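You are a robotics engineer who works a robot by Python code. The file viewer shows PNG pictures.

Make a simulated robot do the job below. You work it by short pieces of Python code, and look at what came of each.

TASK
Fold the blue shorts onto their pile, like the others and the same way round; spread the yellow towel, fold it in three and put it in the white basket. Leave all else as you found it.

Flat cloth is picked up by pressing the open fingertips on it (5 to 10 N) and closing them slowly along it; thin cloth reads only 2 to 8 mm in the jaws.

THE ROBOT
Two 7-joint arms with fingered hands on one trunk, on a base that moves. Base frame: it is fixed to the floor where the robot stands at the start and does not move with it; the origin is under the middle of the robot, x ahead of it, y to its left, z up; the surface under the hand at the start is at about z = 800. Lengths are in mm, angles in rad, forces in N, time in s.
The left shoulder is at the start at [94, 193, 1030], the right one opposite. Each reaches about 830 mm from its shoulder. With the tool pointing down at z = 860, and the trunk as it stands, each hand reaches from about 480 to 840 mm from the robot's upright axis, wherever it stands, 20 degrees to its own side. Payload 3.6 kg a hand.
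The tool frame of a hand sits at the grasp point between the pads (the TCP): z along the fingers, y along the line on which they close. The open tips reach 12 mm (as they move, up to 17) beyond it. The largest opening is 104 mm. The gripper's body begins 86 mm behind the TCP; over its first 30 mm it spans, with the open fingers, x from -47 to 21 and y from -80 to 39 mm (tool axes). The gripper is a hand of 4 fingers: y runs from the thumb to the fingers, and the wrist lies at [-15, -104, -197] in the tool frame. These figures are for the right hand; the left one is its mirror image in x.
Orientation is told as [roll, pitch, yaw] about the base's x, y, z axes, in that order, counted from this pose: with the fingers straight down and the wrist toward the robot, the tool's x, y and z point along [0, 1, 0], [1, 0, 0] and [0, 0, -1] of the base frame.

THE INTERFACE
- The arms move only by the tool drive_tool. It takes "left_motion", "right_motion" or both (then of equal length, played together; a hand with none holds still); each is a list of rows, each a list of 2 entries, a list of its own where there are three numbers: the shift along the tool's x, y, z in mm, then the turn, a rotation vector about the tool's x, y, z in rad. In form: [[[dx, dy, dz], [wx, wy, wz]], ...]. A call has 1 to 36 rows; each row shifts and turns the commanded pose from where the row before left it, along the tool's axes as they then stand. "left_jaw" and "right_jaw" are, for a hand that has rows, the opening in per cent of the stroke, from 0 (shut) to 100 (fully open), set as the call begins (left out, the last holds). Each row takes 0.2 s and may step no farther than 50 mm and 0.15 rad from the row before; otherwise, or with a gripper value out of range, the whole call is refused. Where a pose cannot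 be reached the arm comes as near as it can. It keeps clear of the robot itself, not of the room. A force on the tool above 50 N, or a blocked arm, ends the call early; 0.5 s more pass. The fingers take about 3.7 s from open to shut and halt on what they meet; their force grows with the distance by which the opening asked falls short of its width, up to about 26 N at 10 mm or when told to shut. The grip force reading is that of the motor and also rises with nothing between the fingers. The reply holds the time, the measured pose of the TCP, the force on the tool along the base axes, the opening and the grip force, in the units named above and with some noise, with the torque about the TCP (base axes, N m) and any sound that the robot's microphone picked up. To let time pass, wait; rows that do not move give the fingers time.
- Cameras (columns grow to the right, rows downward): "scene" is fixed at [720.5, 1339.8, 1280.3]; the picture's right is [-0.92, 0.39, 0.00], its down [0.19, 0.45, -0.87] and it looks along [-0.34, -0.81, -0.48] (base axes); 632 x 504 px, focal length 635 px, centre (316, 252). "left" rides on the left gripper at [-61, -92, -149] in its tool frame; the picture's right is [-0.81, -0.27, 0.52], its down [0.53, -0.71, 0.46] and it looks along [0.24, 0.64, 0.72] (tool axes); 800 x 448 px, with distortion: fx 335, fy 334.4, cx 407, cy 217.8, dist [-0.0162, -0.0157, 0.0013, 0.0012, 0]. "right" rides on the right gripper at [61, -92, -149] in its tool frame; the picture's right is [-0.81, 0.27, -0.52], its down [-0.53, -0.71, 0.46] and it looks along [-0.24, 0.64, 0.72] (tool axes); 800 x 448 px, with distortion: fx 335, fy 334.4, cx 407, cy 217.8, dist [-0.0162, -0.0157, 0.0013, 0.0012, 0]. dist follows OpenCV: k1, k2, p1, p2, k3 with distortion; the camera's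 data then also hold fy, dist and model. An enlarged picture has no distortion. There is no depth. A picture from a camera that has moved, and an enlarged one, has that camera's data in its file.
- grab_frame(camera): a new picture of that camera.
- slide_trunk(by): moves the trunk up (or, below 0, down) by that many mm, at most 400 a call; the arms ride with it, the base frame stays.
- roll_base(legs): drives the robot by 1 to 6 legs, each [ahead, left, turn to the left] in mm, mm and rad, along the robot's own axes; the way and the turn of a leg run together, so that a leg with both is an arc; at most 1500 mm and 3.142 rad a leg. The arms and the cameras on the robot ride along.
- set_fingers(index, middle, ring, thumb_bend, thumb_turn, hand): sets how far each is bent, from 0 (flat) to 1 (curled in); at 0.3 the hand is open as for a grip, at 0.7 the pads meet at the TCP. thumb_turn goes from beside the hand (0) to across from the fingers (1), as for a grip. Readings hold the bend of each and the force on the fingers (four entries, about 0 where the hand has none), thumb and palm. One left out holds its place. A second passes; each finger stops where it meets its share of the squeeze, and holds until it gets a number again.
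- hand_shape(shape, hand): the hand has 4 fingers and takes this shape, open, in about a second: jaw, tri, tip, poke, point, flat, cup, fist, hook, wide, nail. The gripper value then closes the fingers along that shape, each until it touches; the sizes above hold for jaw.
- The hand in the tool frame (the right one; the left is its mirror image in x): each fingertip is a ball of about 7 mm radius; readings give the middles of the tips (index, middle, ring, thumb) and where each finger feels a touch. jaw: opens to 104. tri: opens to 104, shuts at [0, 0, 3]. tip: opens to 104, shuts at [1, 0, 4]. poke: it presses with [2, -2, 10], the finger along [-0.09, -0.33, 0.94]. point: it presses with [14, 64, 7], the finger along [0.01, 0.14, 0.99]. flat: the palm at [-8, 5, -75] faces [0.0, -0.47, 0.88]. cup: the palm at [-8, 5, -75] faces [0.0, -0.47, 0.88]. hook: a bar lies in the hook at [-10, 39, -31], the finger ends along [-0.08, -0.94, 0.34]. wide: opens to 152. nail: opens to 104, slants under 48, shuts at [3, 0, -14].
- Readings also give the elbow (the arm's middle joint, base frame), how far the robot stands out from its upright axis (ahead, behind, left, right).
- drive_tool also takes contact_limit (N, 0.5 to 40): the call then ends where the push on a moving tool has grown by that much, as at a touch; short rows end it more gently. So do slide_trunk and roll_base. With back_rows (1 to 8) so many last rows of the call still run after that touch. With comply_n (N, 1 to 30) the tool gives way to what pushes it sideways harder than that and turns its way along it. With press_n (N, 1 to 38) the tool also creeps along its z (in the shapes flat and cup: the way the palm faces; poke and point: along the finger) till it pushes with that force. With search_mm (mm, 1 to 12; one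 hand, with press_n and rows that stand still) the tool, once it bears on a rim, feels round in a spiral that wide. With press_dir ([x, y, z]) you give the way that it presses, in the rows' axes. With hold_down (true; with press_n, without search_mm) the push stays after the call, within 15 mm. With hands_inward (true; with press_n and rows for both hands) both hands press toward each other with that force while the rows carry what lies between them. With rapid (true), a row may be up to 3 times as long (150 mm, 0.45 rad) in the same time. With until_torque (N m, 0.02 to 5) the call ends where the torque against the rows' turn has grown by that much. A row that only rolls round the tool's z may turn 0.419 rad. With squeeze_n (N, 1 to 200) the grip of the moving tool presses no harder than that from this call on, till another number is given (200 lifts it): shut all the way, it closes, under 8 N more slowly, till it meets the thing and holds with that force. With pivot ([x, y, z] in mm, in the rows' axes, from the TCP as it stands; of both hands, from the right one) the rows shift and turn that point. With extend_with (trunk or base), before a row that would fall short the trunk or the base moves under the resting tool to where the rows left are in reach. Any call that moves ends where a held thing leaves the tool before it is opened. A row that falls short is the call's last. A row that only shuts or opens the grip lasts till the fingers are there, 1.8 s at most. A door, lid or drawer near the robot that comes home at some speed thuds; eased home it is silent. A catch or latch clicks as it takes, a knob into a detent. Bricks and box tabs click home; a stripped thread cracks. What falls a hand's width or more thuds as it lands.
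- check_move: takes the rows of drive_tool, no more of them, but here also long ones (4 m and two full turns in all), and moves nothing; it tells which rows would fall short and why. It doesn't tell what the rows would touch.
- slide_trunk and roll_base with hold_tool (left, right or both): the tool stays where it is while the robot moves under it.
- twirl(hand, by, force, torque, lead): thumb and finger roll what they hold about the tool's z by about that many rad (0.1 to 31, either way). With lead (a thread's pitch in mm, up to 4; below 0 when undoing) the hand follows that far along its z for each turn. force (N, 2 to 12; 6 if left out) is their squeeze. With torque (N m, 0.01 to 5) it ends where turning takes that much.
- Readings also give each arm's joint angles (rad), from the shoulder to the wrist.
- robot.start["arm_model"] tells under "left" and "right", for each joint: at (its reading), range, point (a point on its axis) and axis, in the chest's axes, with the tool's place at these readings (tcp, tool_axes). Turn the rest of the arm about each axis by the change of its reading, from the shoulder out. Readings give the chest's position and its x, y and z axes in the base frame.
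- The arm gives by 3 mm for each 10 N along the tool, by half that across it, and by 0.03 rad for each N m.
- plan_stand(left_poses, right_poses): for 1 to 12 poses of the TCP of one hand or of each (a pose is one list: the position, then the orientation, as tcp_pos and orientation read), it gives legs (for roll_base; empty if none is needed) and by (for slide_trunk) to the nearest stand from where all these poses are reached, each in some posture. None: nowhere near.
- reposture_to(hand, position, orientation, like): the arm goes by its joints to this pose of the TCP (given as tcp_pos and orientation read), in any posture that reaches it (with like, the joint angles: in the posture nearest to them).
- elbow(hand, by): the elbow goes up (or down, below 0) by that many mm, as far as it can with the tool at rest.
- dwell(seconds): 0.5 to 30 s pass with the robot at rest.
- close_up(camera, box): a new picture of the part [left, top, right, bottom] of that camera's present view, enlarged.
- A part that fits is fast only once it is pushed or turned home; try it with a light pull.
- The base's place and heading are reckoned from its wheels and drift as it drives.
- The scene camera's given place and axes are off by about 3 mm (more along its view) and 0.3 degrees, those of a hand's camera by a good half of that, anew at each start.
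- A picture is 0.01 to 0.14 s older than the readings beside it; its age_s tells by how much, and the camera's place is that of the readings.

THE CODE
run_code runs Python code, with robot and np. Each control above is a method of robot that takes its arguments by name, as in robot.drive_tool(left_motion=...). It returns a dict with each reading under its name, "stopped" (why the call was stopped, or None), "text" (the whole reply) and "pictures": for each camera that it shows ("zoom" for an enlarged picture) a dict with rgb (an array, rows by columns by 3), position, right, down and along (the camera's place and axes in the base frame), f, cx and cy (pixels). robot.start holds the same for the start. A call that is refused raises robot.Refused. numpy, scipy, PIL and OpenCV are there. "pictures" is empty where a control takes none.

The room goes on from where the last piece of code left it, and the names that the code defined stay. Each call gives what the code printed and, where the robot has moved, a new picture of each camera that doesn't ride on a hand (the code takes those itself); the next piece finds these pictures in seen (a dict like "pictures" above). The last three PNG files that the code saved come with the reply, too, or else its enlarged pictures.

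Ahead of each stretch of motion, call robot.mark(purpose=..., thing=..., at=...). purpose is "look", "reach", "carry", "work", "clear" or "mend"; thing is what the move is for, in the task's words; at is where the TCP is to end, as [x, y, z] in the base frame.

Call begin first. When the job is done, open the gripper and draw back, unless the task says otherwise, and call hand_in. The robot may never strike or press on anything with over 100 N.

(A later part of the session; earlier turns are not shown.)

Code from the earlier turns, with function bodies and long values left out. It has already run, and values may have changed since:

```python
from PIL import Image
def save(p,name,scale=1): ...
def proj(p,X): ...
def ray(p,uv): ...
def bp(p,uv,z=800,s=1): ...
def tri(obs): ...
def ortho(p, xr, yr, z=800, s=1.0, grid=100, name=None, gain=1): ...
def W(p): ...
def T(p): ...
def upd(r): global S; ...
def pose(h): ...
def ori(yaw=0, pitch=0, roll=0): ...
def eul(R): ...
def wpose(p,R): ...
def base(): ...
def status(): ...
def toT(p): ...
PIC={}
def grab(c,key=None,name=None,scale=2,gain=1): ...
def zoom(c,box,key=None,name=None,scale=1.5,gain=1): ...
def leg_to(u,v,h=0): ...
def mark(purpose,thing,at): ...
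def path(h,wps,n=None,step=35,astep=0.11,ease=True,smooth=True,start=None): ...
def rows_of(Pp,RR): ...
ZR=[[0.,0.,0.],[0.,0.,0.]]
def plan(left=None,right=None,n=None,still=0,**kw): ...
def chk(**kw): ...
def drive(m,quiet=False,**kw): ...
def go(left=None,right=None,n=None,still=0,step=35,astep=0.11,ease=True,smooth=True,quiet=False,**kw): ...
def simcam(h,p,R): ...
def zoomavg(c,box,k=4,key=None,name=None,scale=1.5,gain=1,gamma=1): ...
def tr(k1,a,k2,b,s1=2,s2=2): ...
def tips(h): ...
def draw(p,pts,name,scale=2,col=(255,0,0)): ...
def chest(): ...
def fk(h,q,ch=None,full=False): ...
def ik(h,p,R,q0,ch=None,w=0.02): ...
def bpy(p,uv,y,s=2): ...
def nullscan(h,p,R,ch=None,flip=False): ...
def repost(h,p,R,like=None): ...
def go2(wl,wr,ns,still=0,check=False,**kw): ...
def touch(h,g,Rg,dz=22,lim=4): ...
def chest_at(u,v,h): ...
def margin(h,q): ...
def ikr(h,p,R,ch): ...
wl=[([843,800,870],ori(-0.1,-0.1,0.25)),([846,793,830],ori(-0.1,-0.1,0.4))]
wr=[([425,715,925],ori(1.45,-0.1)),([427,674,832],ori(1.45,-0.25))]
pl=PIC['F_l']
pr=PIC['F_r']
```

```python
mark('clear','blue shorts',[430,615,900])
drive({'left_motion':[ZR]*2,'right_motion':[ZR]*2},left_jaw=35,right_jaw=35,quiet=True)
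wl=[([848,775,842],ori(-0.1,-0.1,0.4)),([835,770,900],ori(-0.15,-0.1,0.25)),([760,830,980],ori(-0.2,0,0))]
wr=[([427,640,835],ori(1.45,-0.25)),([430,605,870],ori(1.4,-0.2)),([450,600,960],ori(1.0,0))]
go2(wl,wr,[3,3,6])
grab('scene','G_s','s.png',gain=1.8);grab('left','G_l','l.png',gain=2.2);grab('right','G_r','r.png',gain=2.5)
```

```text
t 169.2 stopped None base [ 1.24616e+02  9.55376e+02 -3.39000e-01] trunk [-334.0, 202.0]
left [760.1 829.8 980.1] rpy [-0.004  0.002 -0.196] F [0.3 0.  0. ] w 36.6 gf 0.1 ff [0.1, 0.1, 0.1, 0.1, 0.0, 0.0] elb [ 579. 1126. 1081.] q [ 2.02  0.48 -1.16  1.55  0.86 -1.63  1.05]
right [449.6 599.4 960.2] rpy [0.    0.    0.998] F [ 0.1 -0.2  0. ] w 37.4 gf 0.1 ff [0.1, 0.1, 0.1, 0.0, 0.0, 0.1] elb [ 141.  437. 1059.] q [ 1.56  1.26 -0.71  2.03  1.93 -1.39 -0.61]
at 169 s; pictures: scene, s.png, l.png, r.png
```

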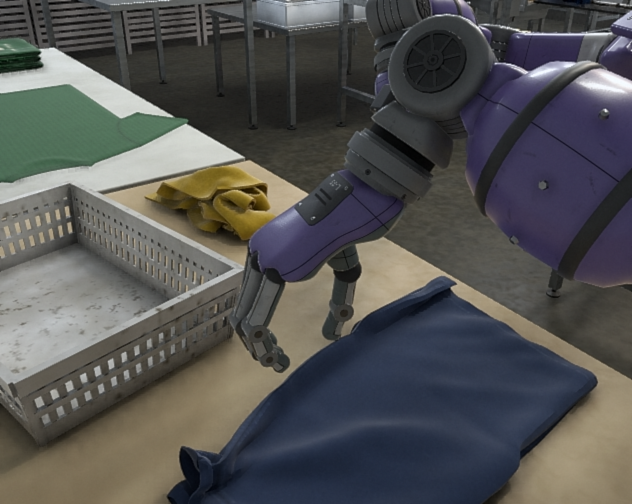

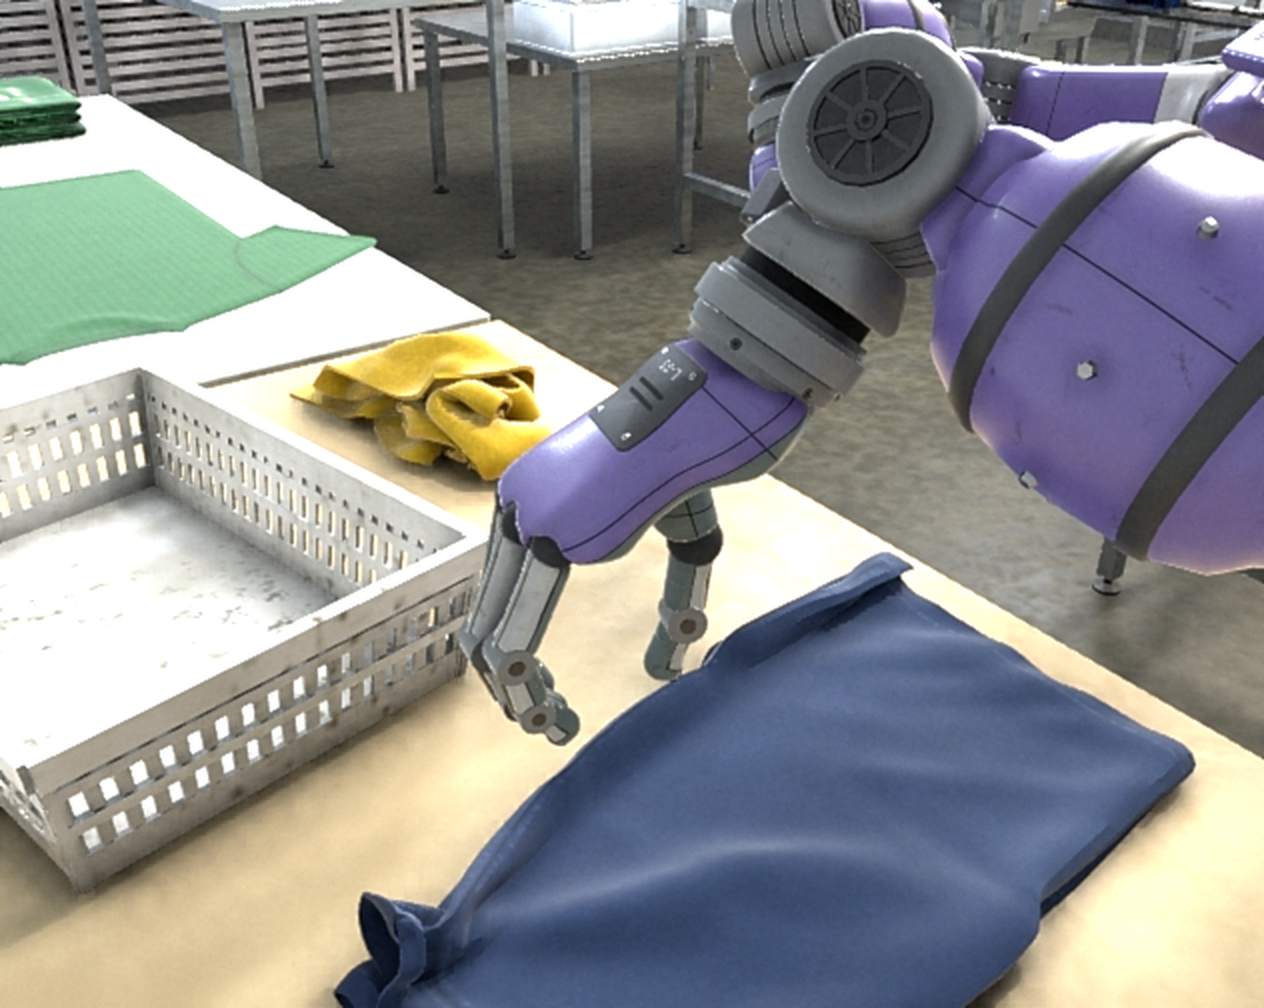

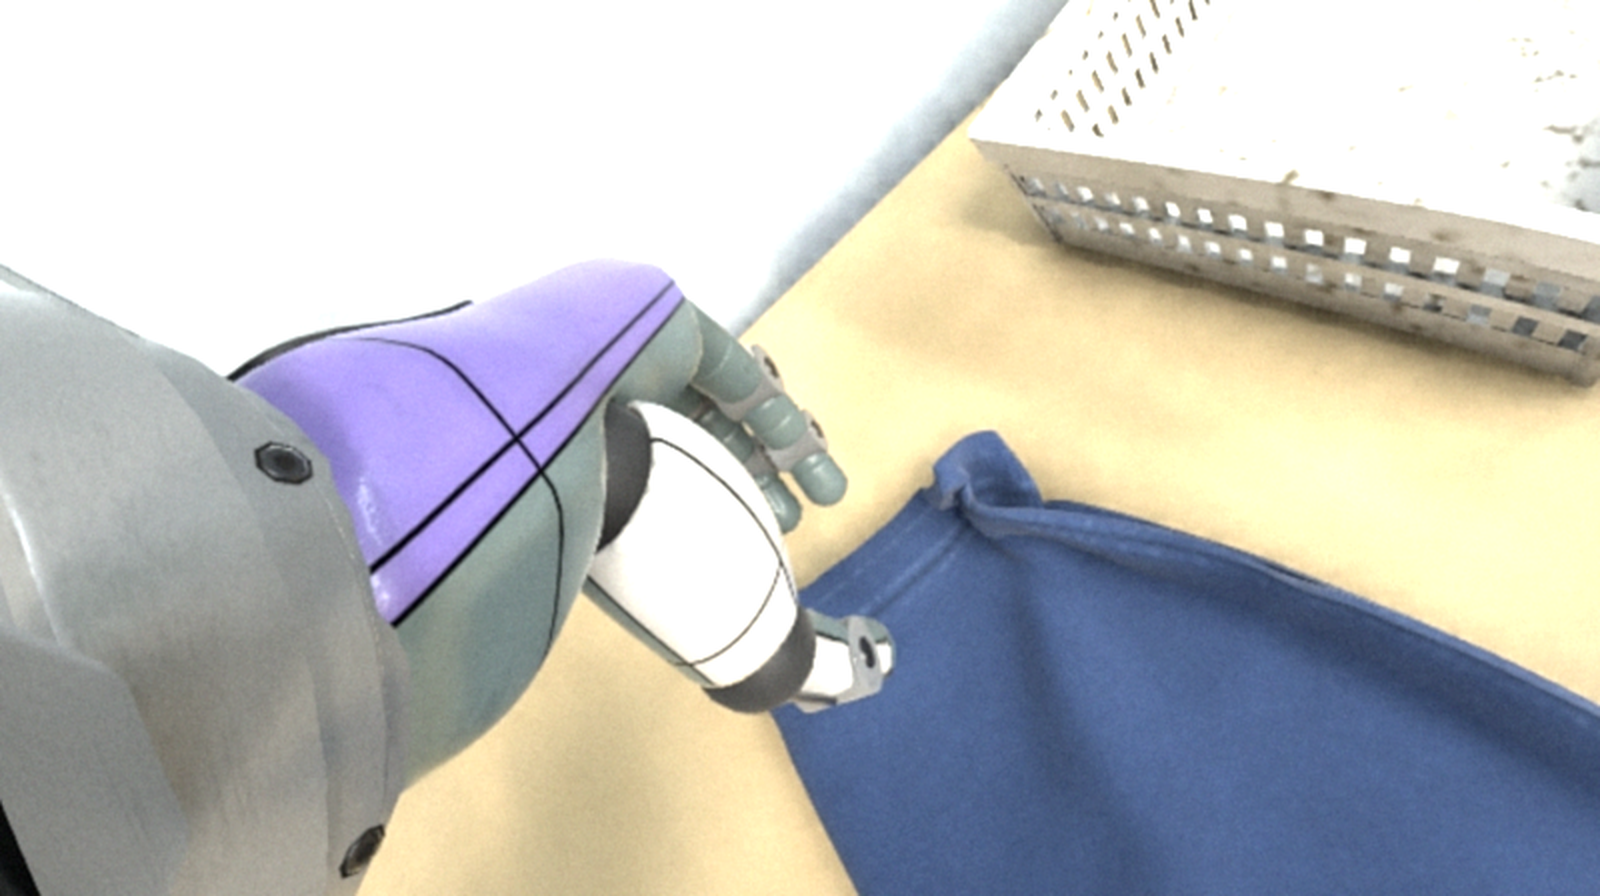

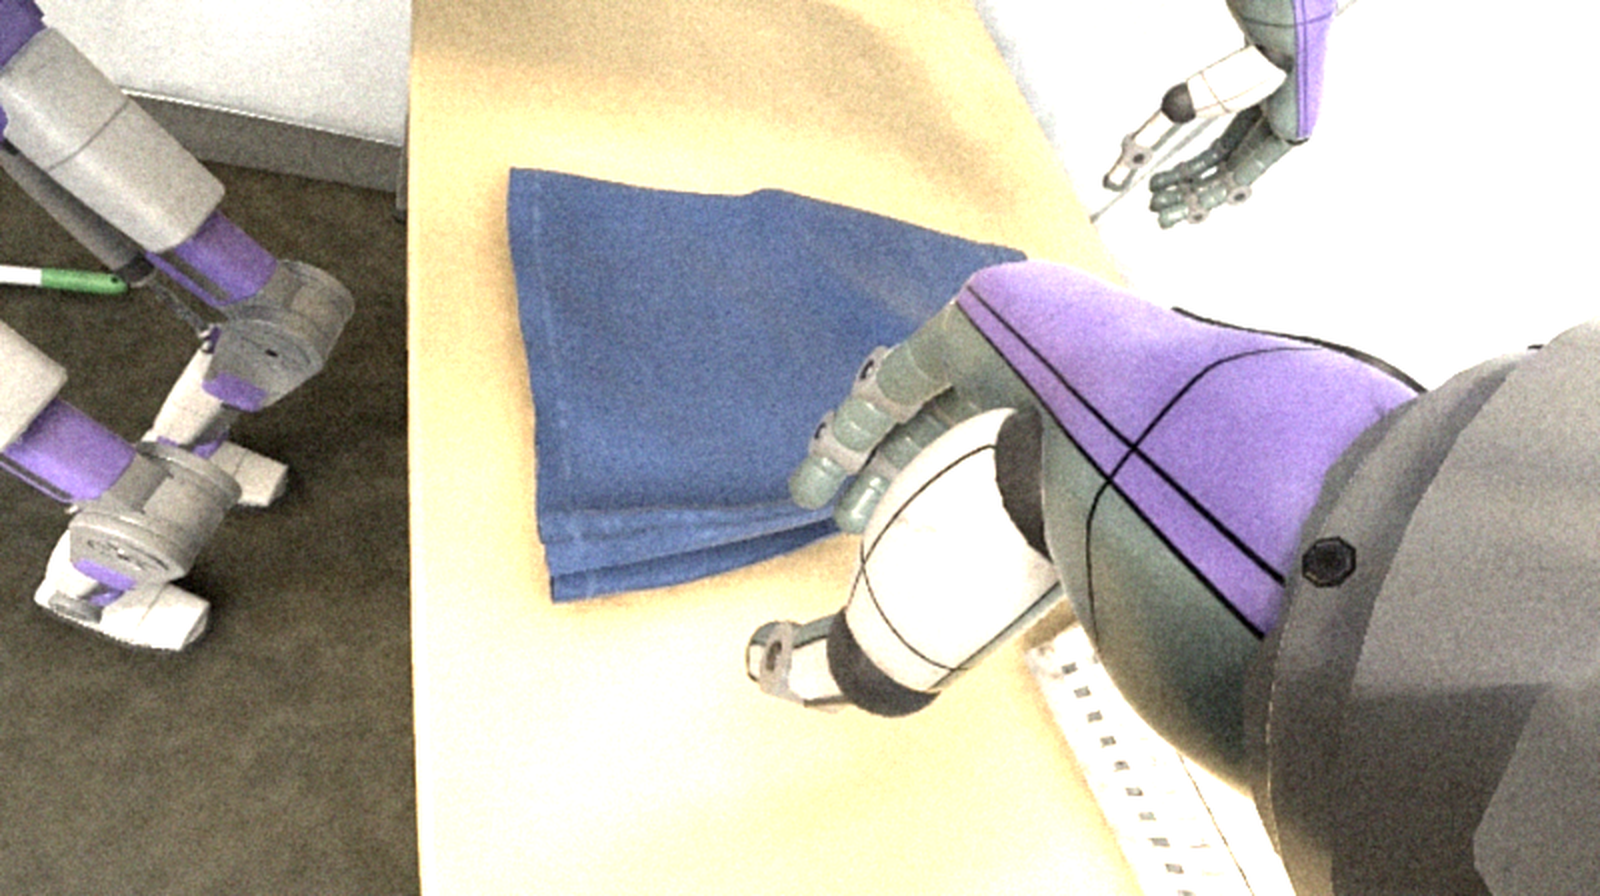

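```python
p=zoomavg('scene',[150,400,290,504],key='G_sz1',name='z1.png',scale=1.6,gain=2.6)
p=zoomavg('right',[250,225,440,320],key='G_rz',name='z2.png',scale=2,gain=3,k=6)
p=zoomavg('left',[430,190,640,320],key='G_lz',name='z3.png',scale=2,gain=3)
p=zoomavg('scene',[320,260,480,380],key='G_sz2',gain=2.6)
```

```text
at 169 s; pictures: z1.png, z2.png, z3.png
```

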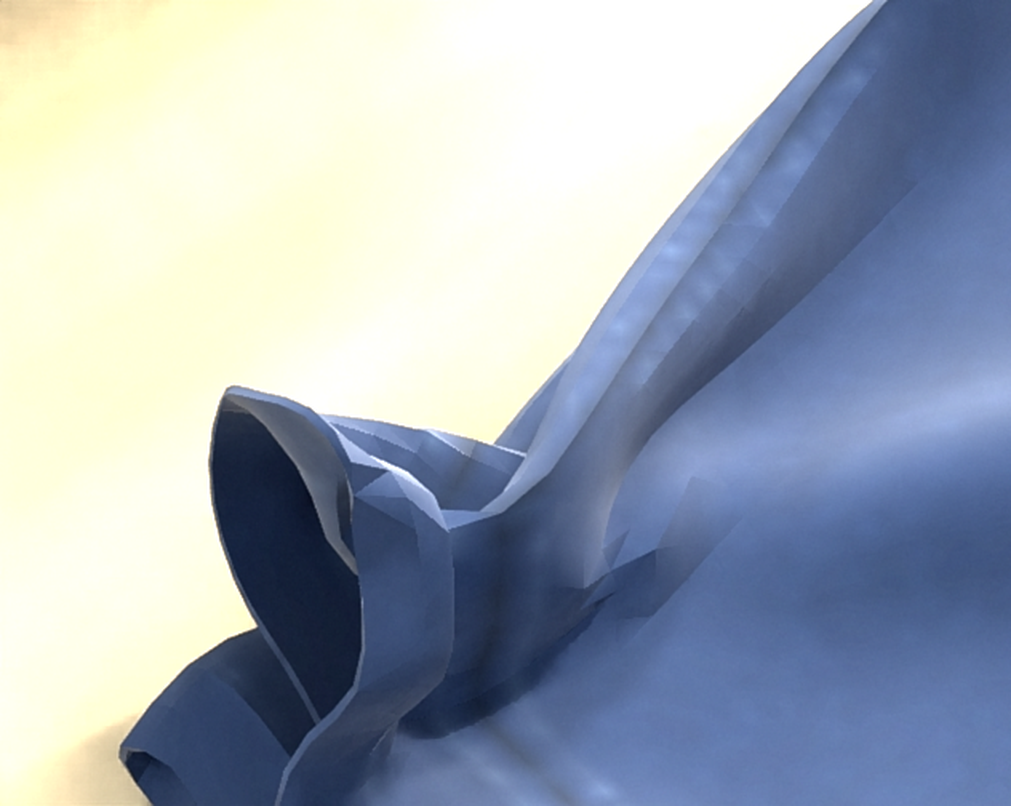

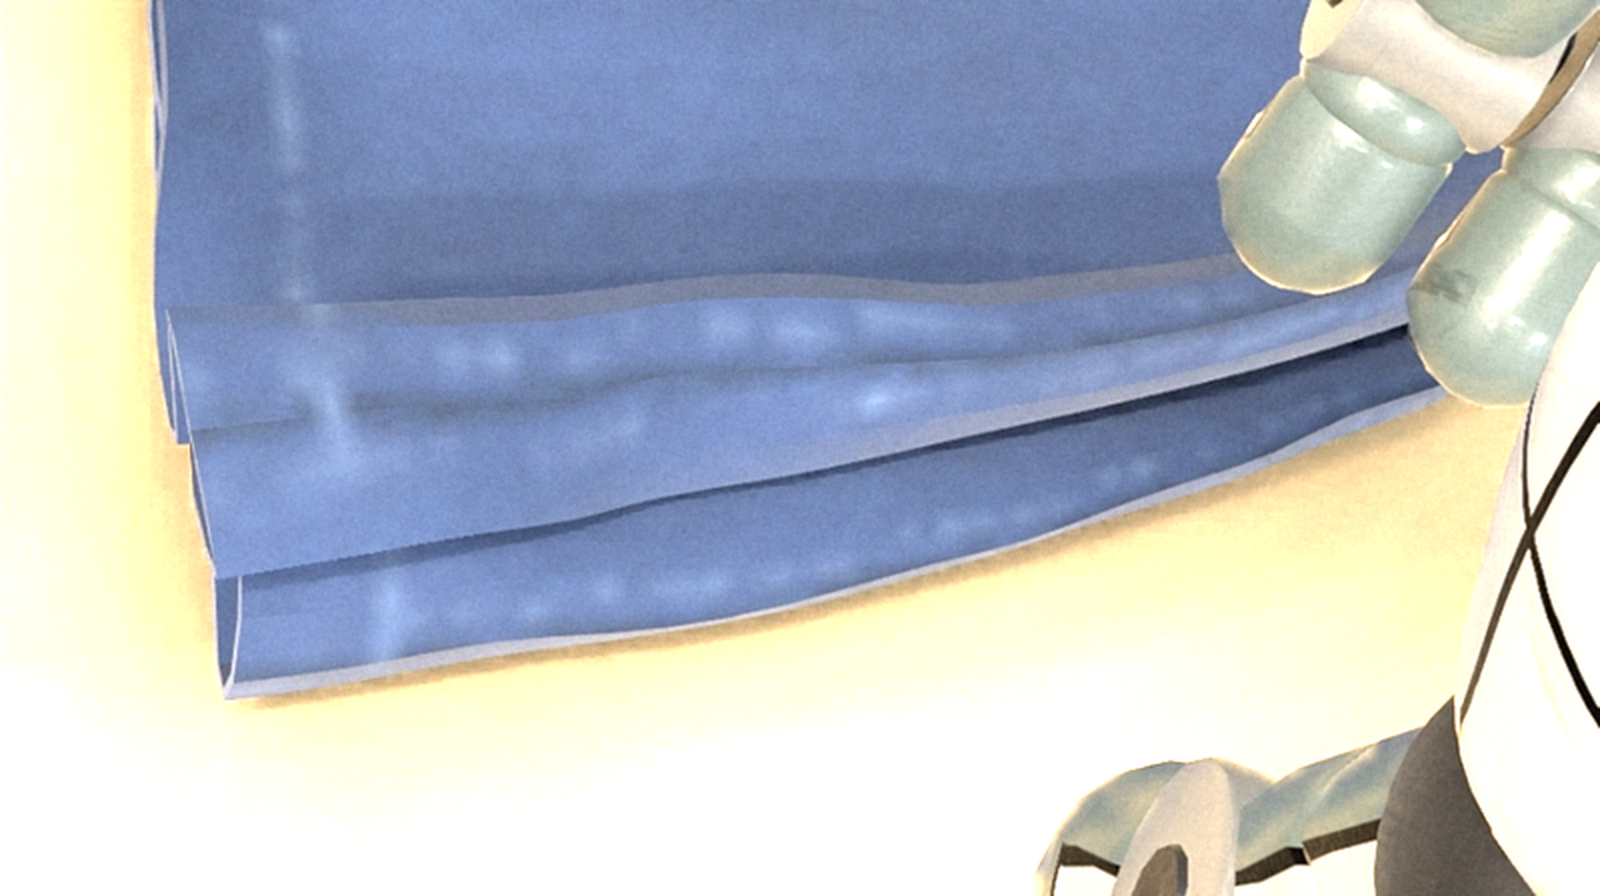

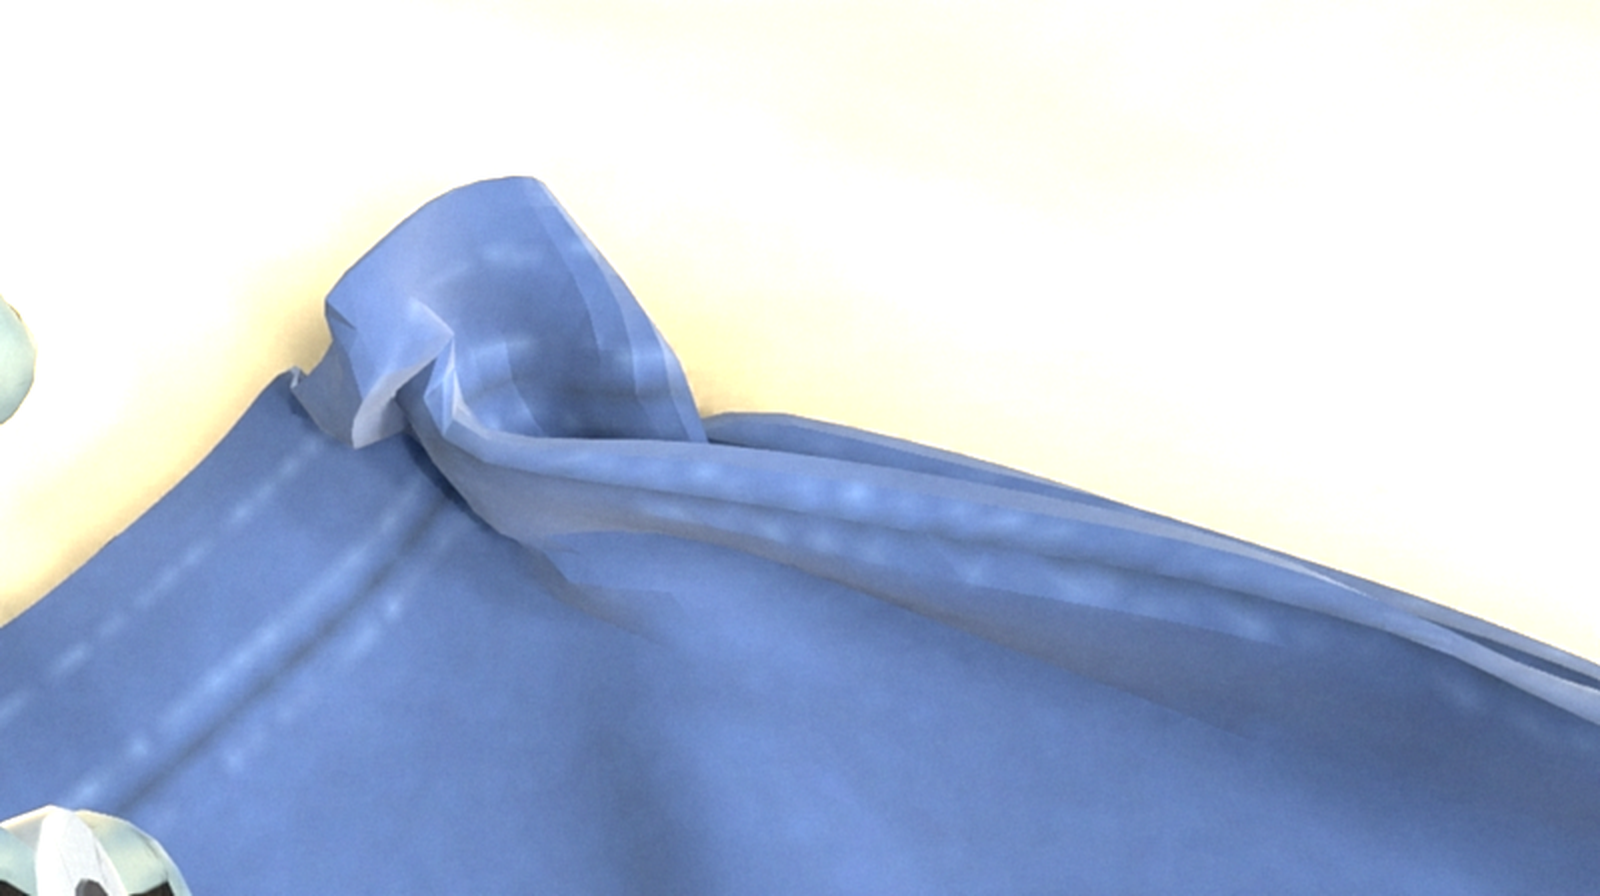

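```python
RL=ori(-0.85);RR_=ori(0.5)
wl=[([820,865,900],ori(-0.6)),([836,852,826],RL),([836,815,820],RL),([836,728,819],RL),([825,715,870],RL)]
wr=[([465,700,900],ori(0.7)),([458,735,828],RR_),([458,700,820],RR_),([458,600,818],RR_),([470,585,870],RR_)]
mark('work','blue shorts',wl[-2][0])
go2(wl,wr,[5,4,3,7,3],left_jaw=30,right_jaw=60)
grab('scene','H_s','s.png',gain=1.8);grab('left','H_l','l.png',gain=2.2);grab('right','H_r','r.png',gain=2.5)
```

```text
['stopped in row 22 (left hand): the held thing left the tool; the commanded pose is now the measured one']
t 173.9 stopped stopped in row 22 (left hand): the held thing left the tool; the commanded pose is now the measured one base [ 1.24616e+02  9.55376e+02 -3.39000e-01] trunk [-336.0, 200.0]
left [824.6 715.  866.6] rpy [ 0.003  0.    -0.849] F [0.3 0.1 0. ] w 31.4 gf 0.0 ff [0.1, 0.1, 0.0, 0.0, 0.0, 0.1] elb [ 557. 1003. 1053.] q [ 1.94  0.07 -1.14  0.64  1.11 -1.    0.  ]
right [470.  585.  866.4] rpy [0.004 0.002 0.5  ] F [-0.3  0.1 -0.3] w 61.4 gf 0.0 ff [0.1, 0.0, 0.0, 0.0, 0.0, 0.0] elb [ 109.  438. 1058.] q [ 1.39  1.36 -0.88  2.15  1.51 -0.97 -0.13]
at 174 s; pictures: scene, s.png, l.png, r.png
```

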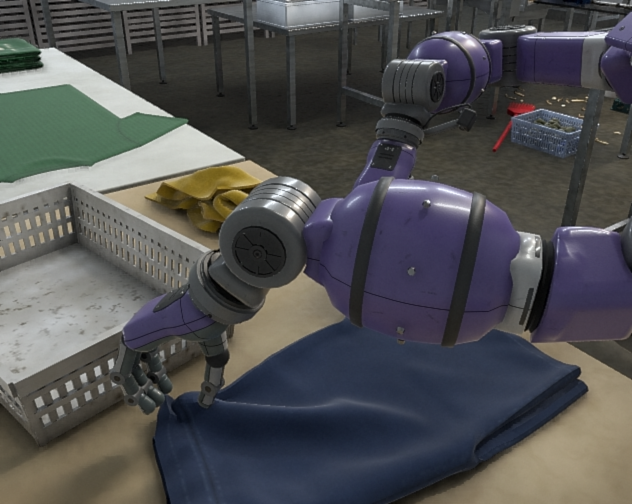

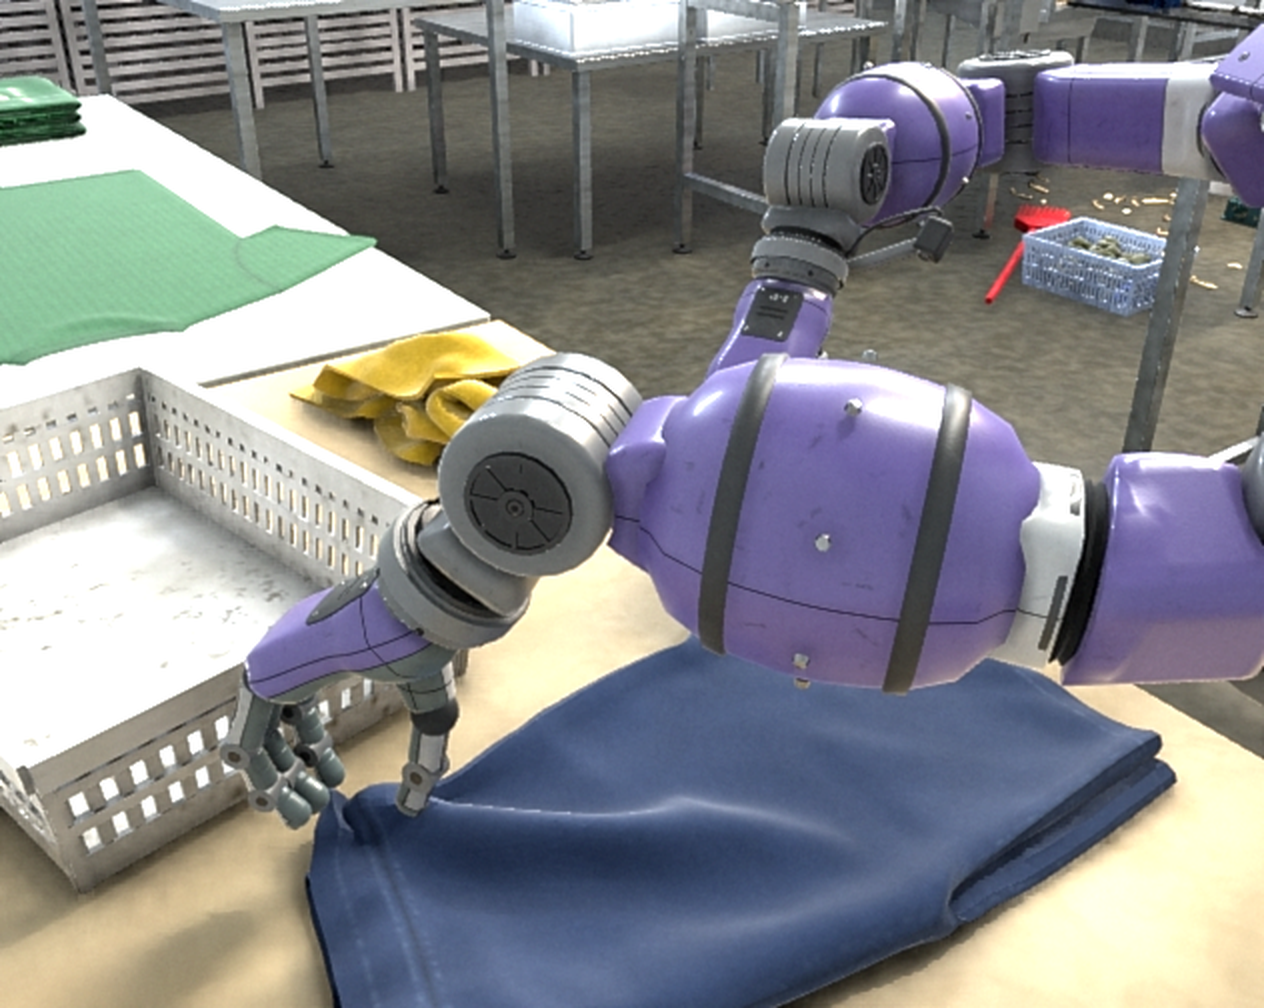

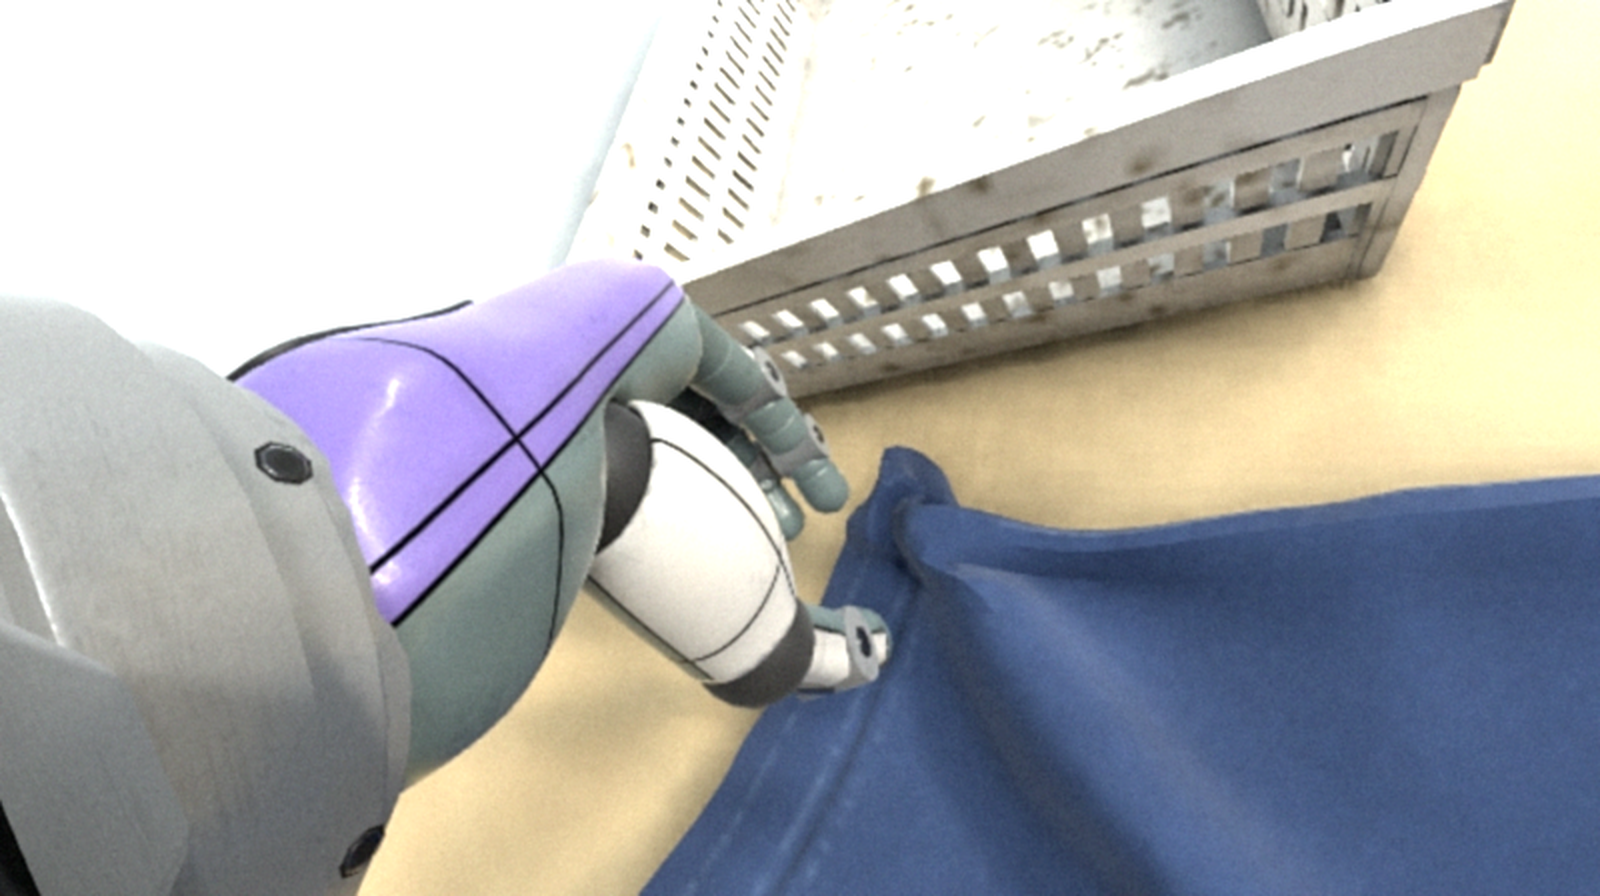

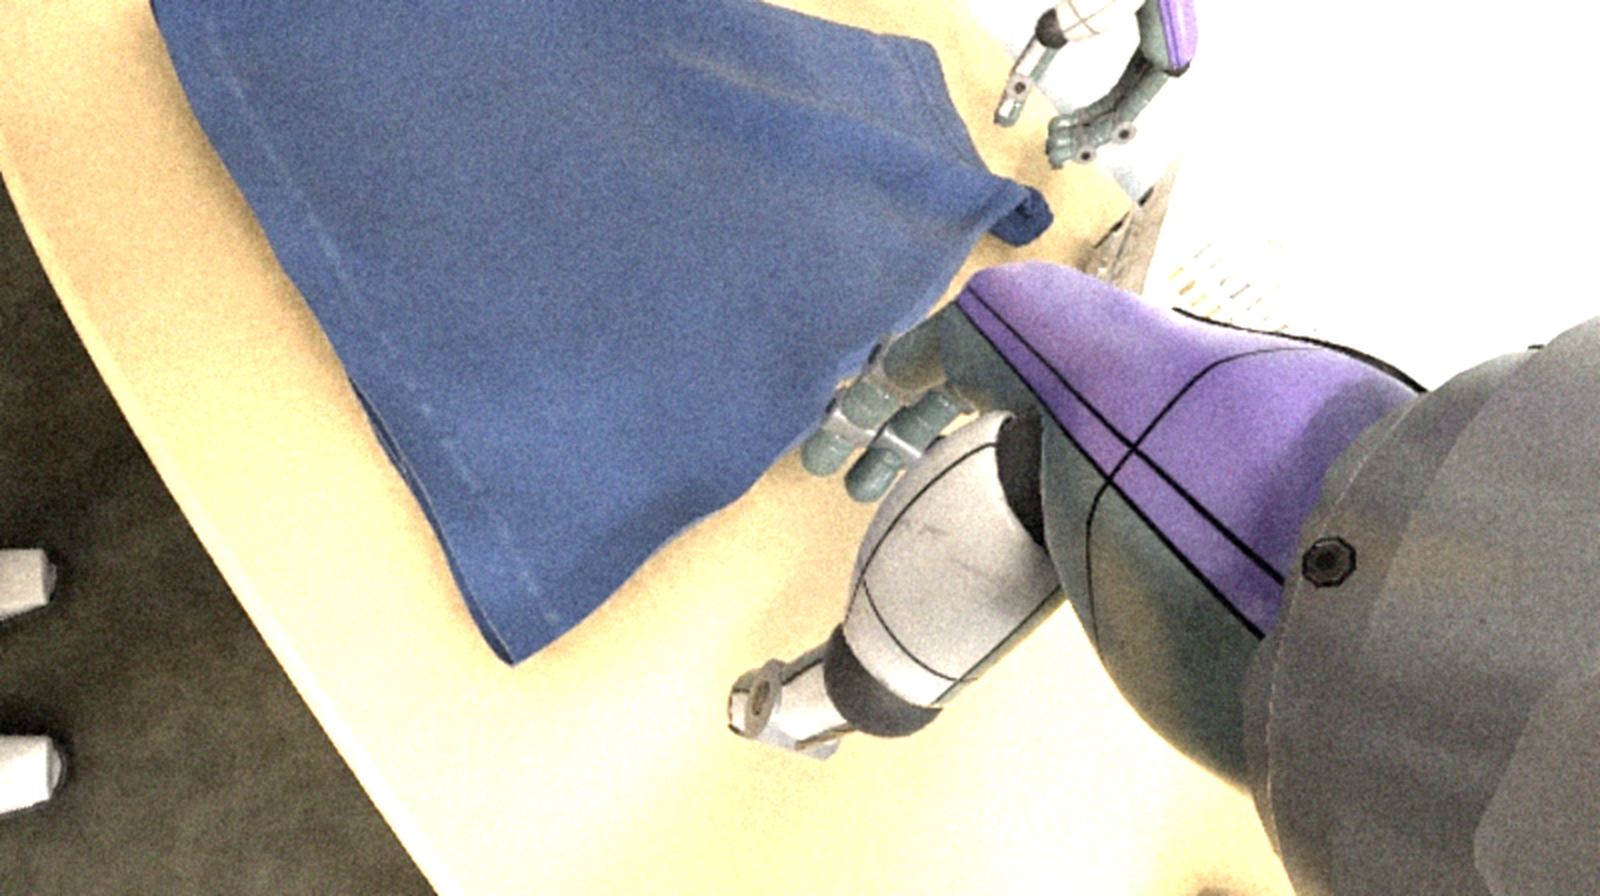

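```python
wl=[([780,790,960],ori(-0.6)),([640,980,1030],ori(-0.3,0.1))]
wr=[([500,570,950],ori(0.4)),([560,560,1030],ori(0.3,0.1))]
mark('look','blue shorts',wl[-1][0])
go2(wl,wr,[5,7])
grab('scene','I_s','s.png',gain=1.8);grab('left','I_l','l.png',gain=2.2);grab('right','I_r','r.png',gain=2.5)
```

```text
t 176.9 stopped None base [ 1.24616e+02  9.55376e+02 -3.39000e-01] trunk [-336.0, 200.0]
left [ 639.7  979.4 1029.5] rpy [ 0.     0.098 -0.302] F [ 0.5  0.1 -0.2] w 31.4 gf 0.0 ff [0.1, 0.0, 0.1, 0.0, 0.0, 0.0] elb [ 534. 1273. 1101.] q [ 2.04  0.97 -0.97  2.15  1.29 -1.81  1.07]
right [ 559.9  559.6 1030.3] rpy [0.002 0.101 0.301] F [-0.  -0.1 -0.2] w 61.8 gf 0.1 ff [0.1, 0.1, 0.0, 0.0, 0.0, 0.0] elb [ 250.  456. 1079.] q [ 1.92  0.93 -0.82  1.72  1.47 -1.61  0.08]
at 177 s; pictures: scene, s.png, l.png, r.png
```

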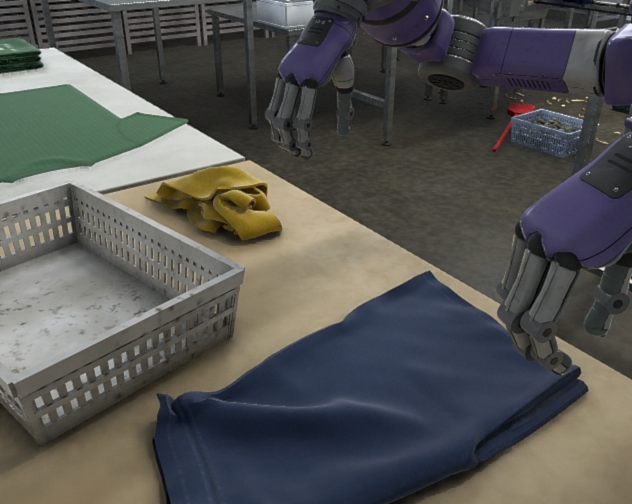

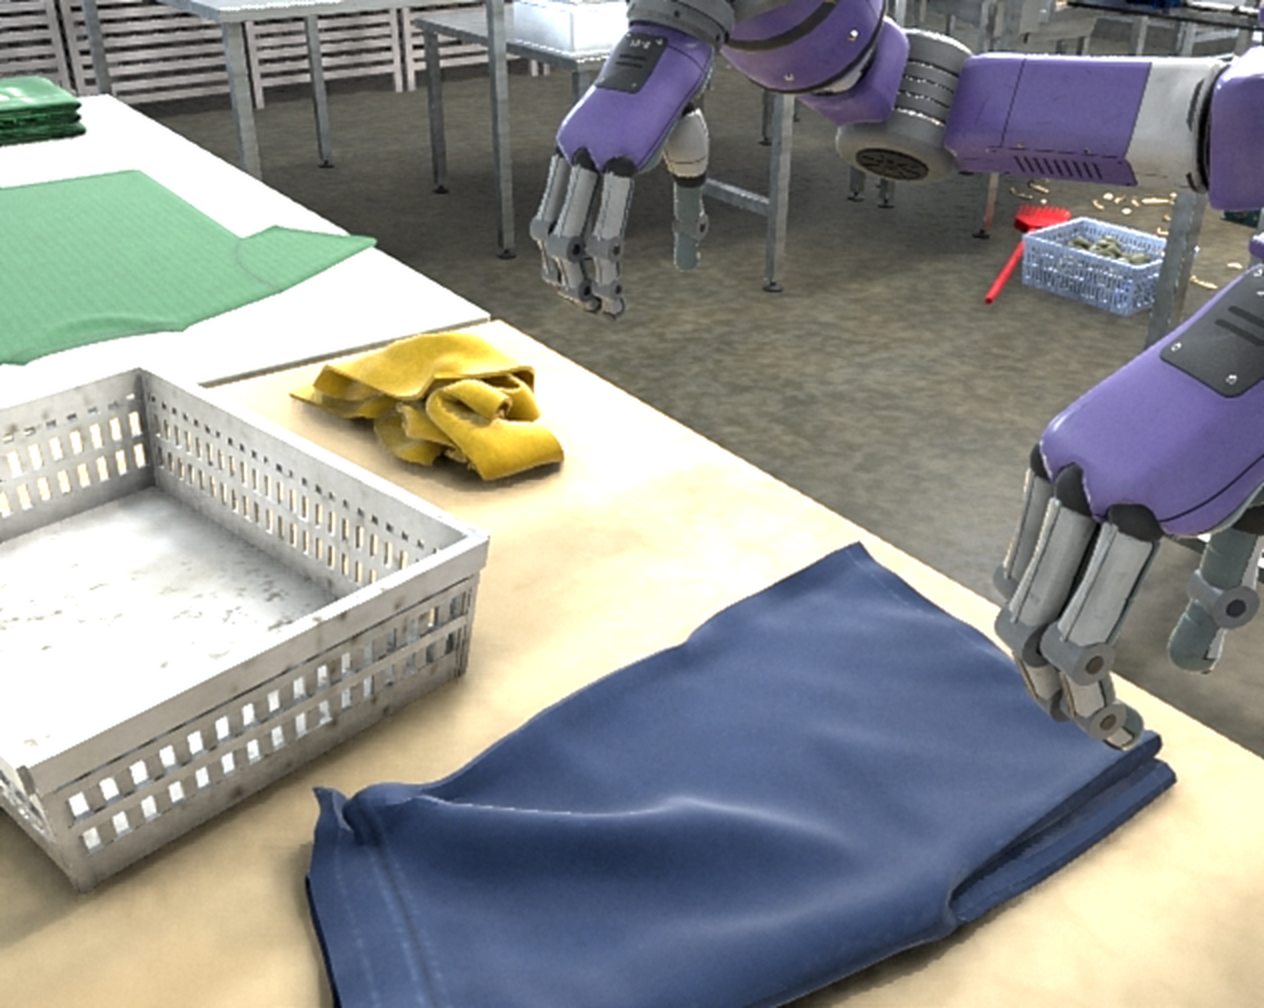

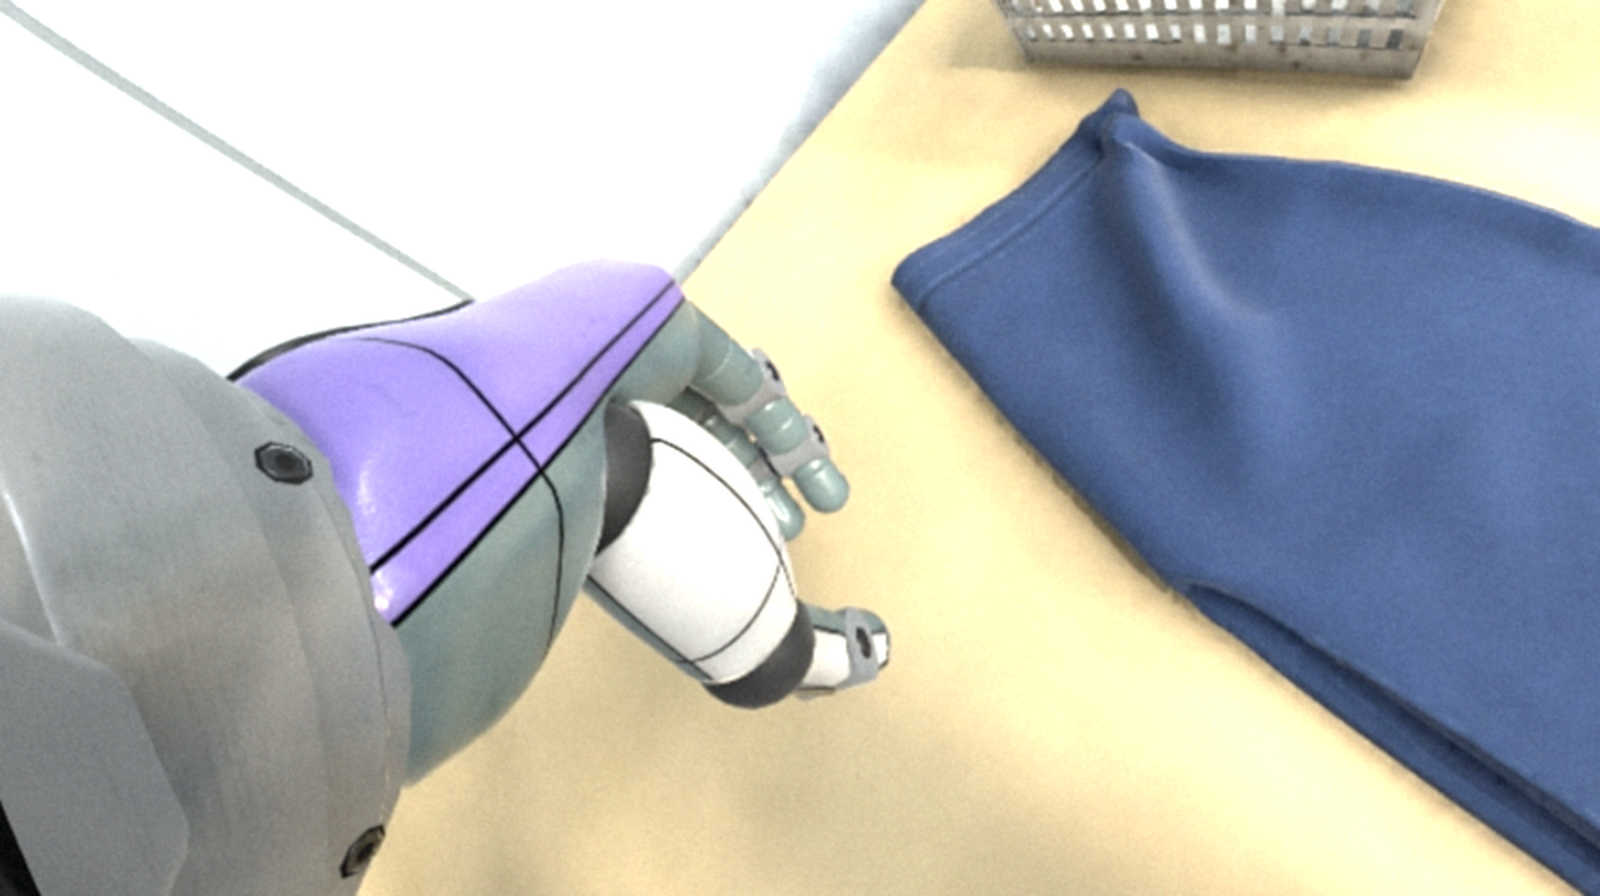

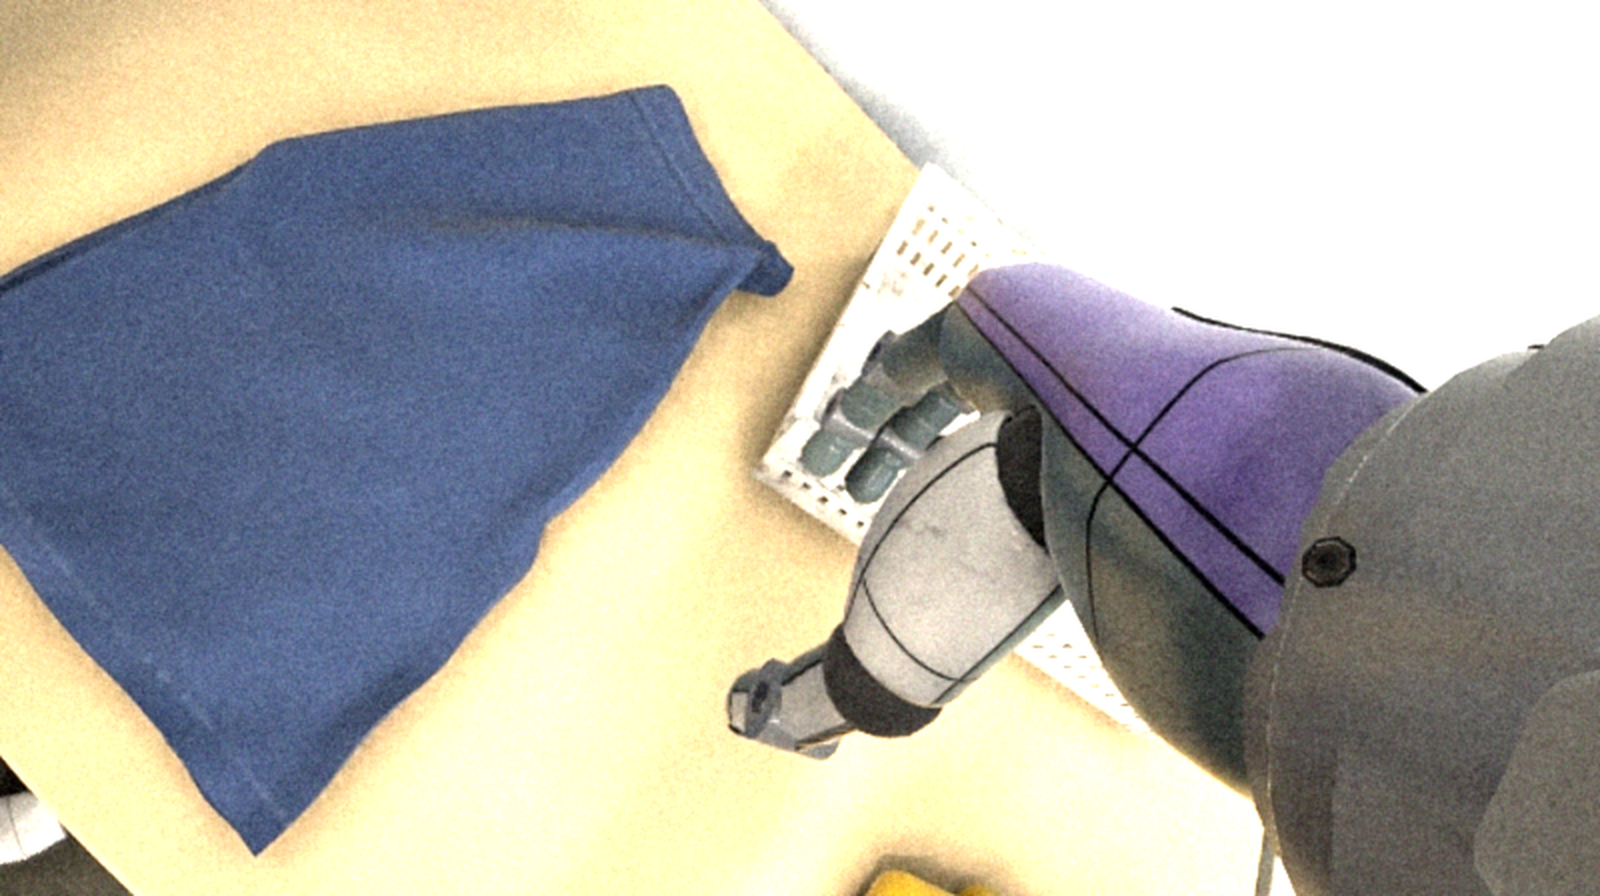

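```python
a=ortho(PIC['I_r'],(340,920),(540,980),z=810,s=1.6,grid=50,gain=2.5)
b=ortho(PIC['I_l'],(340,920),(540,980),z=810,s=1.6,grid=50,gain=2.2)
I=Image.new('RGB',(a.width*2,a.height));I.paste(a,(0,0));I.paste(b,(a.width,0));I.save('o1.png')
p=zoomavg('scene',[130,370,290,504],key='I_sz1',name='z1.png',scale=1.8,gain=2.6)
p=zoomavg('right',[200,100,420,300],key='I_rz',name='z2.png',scale=2,gain=3,k=6)
```

```text
at 177 s; pictures: o1.png, z1.png, z2.png
```

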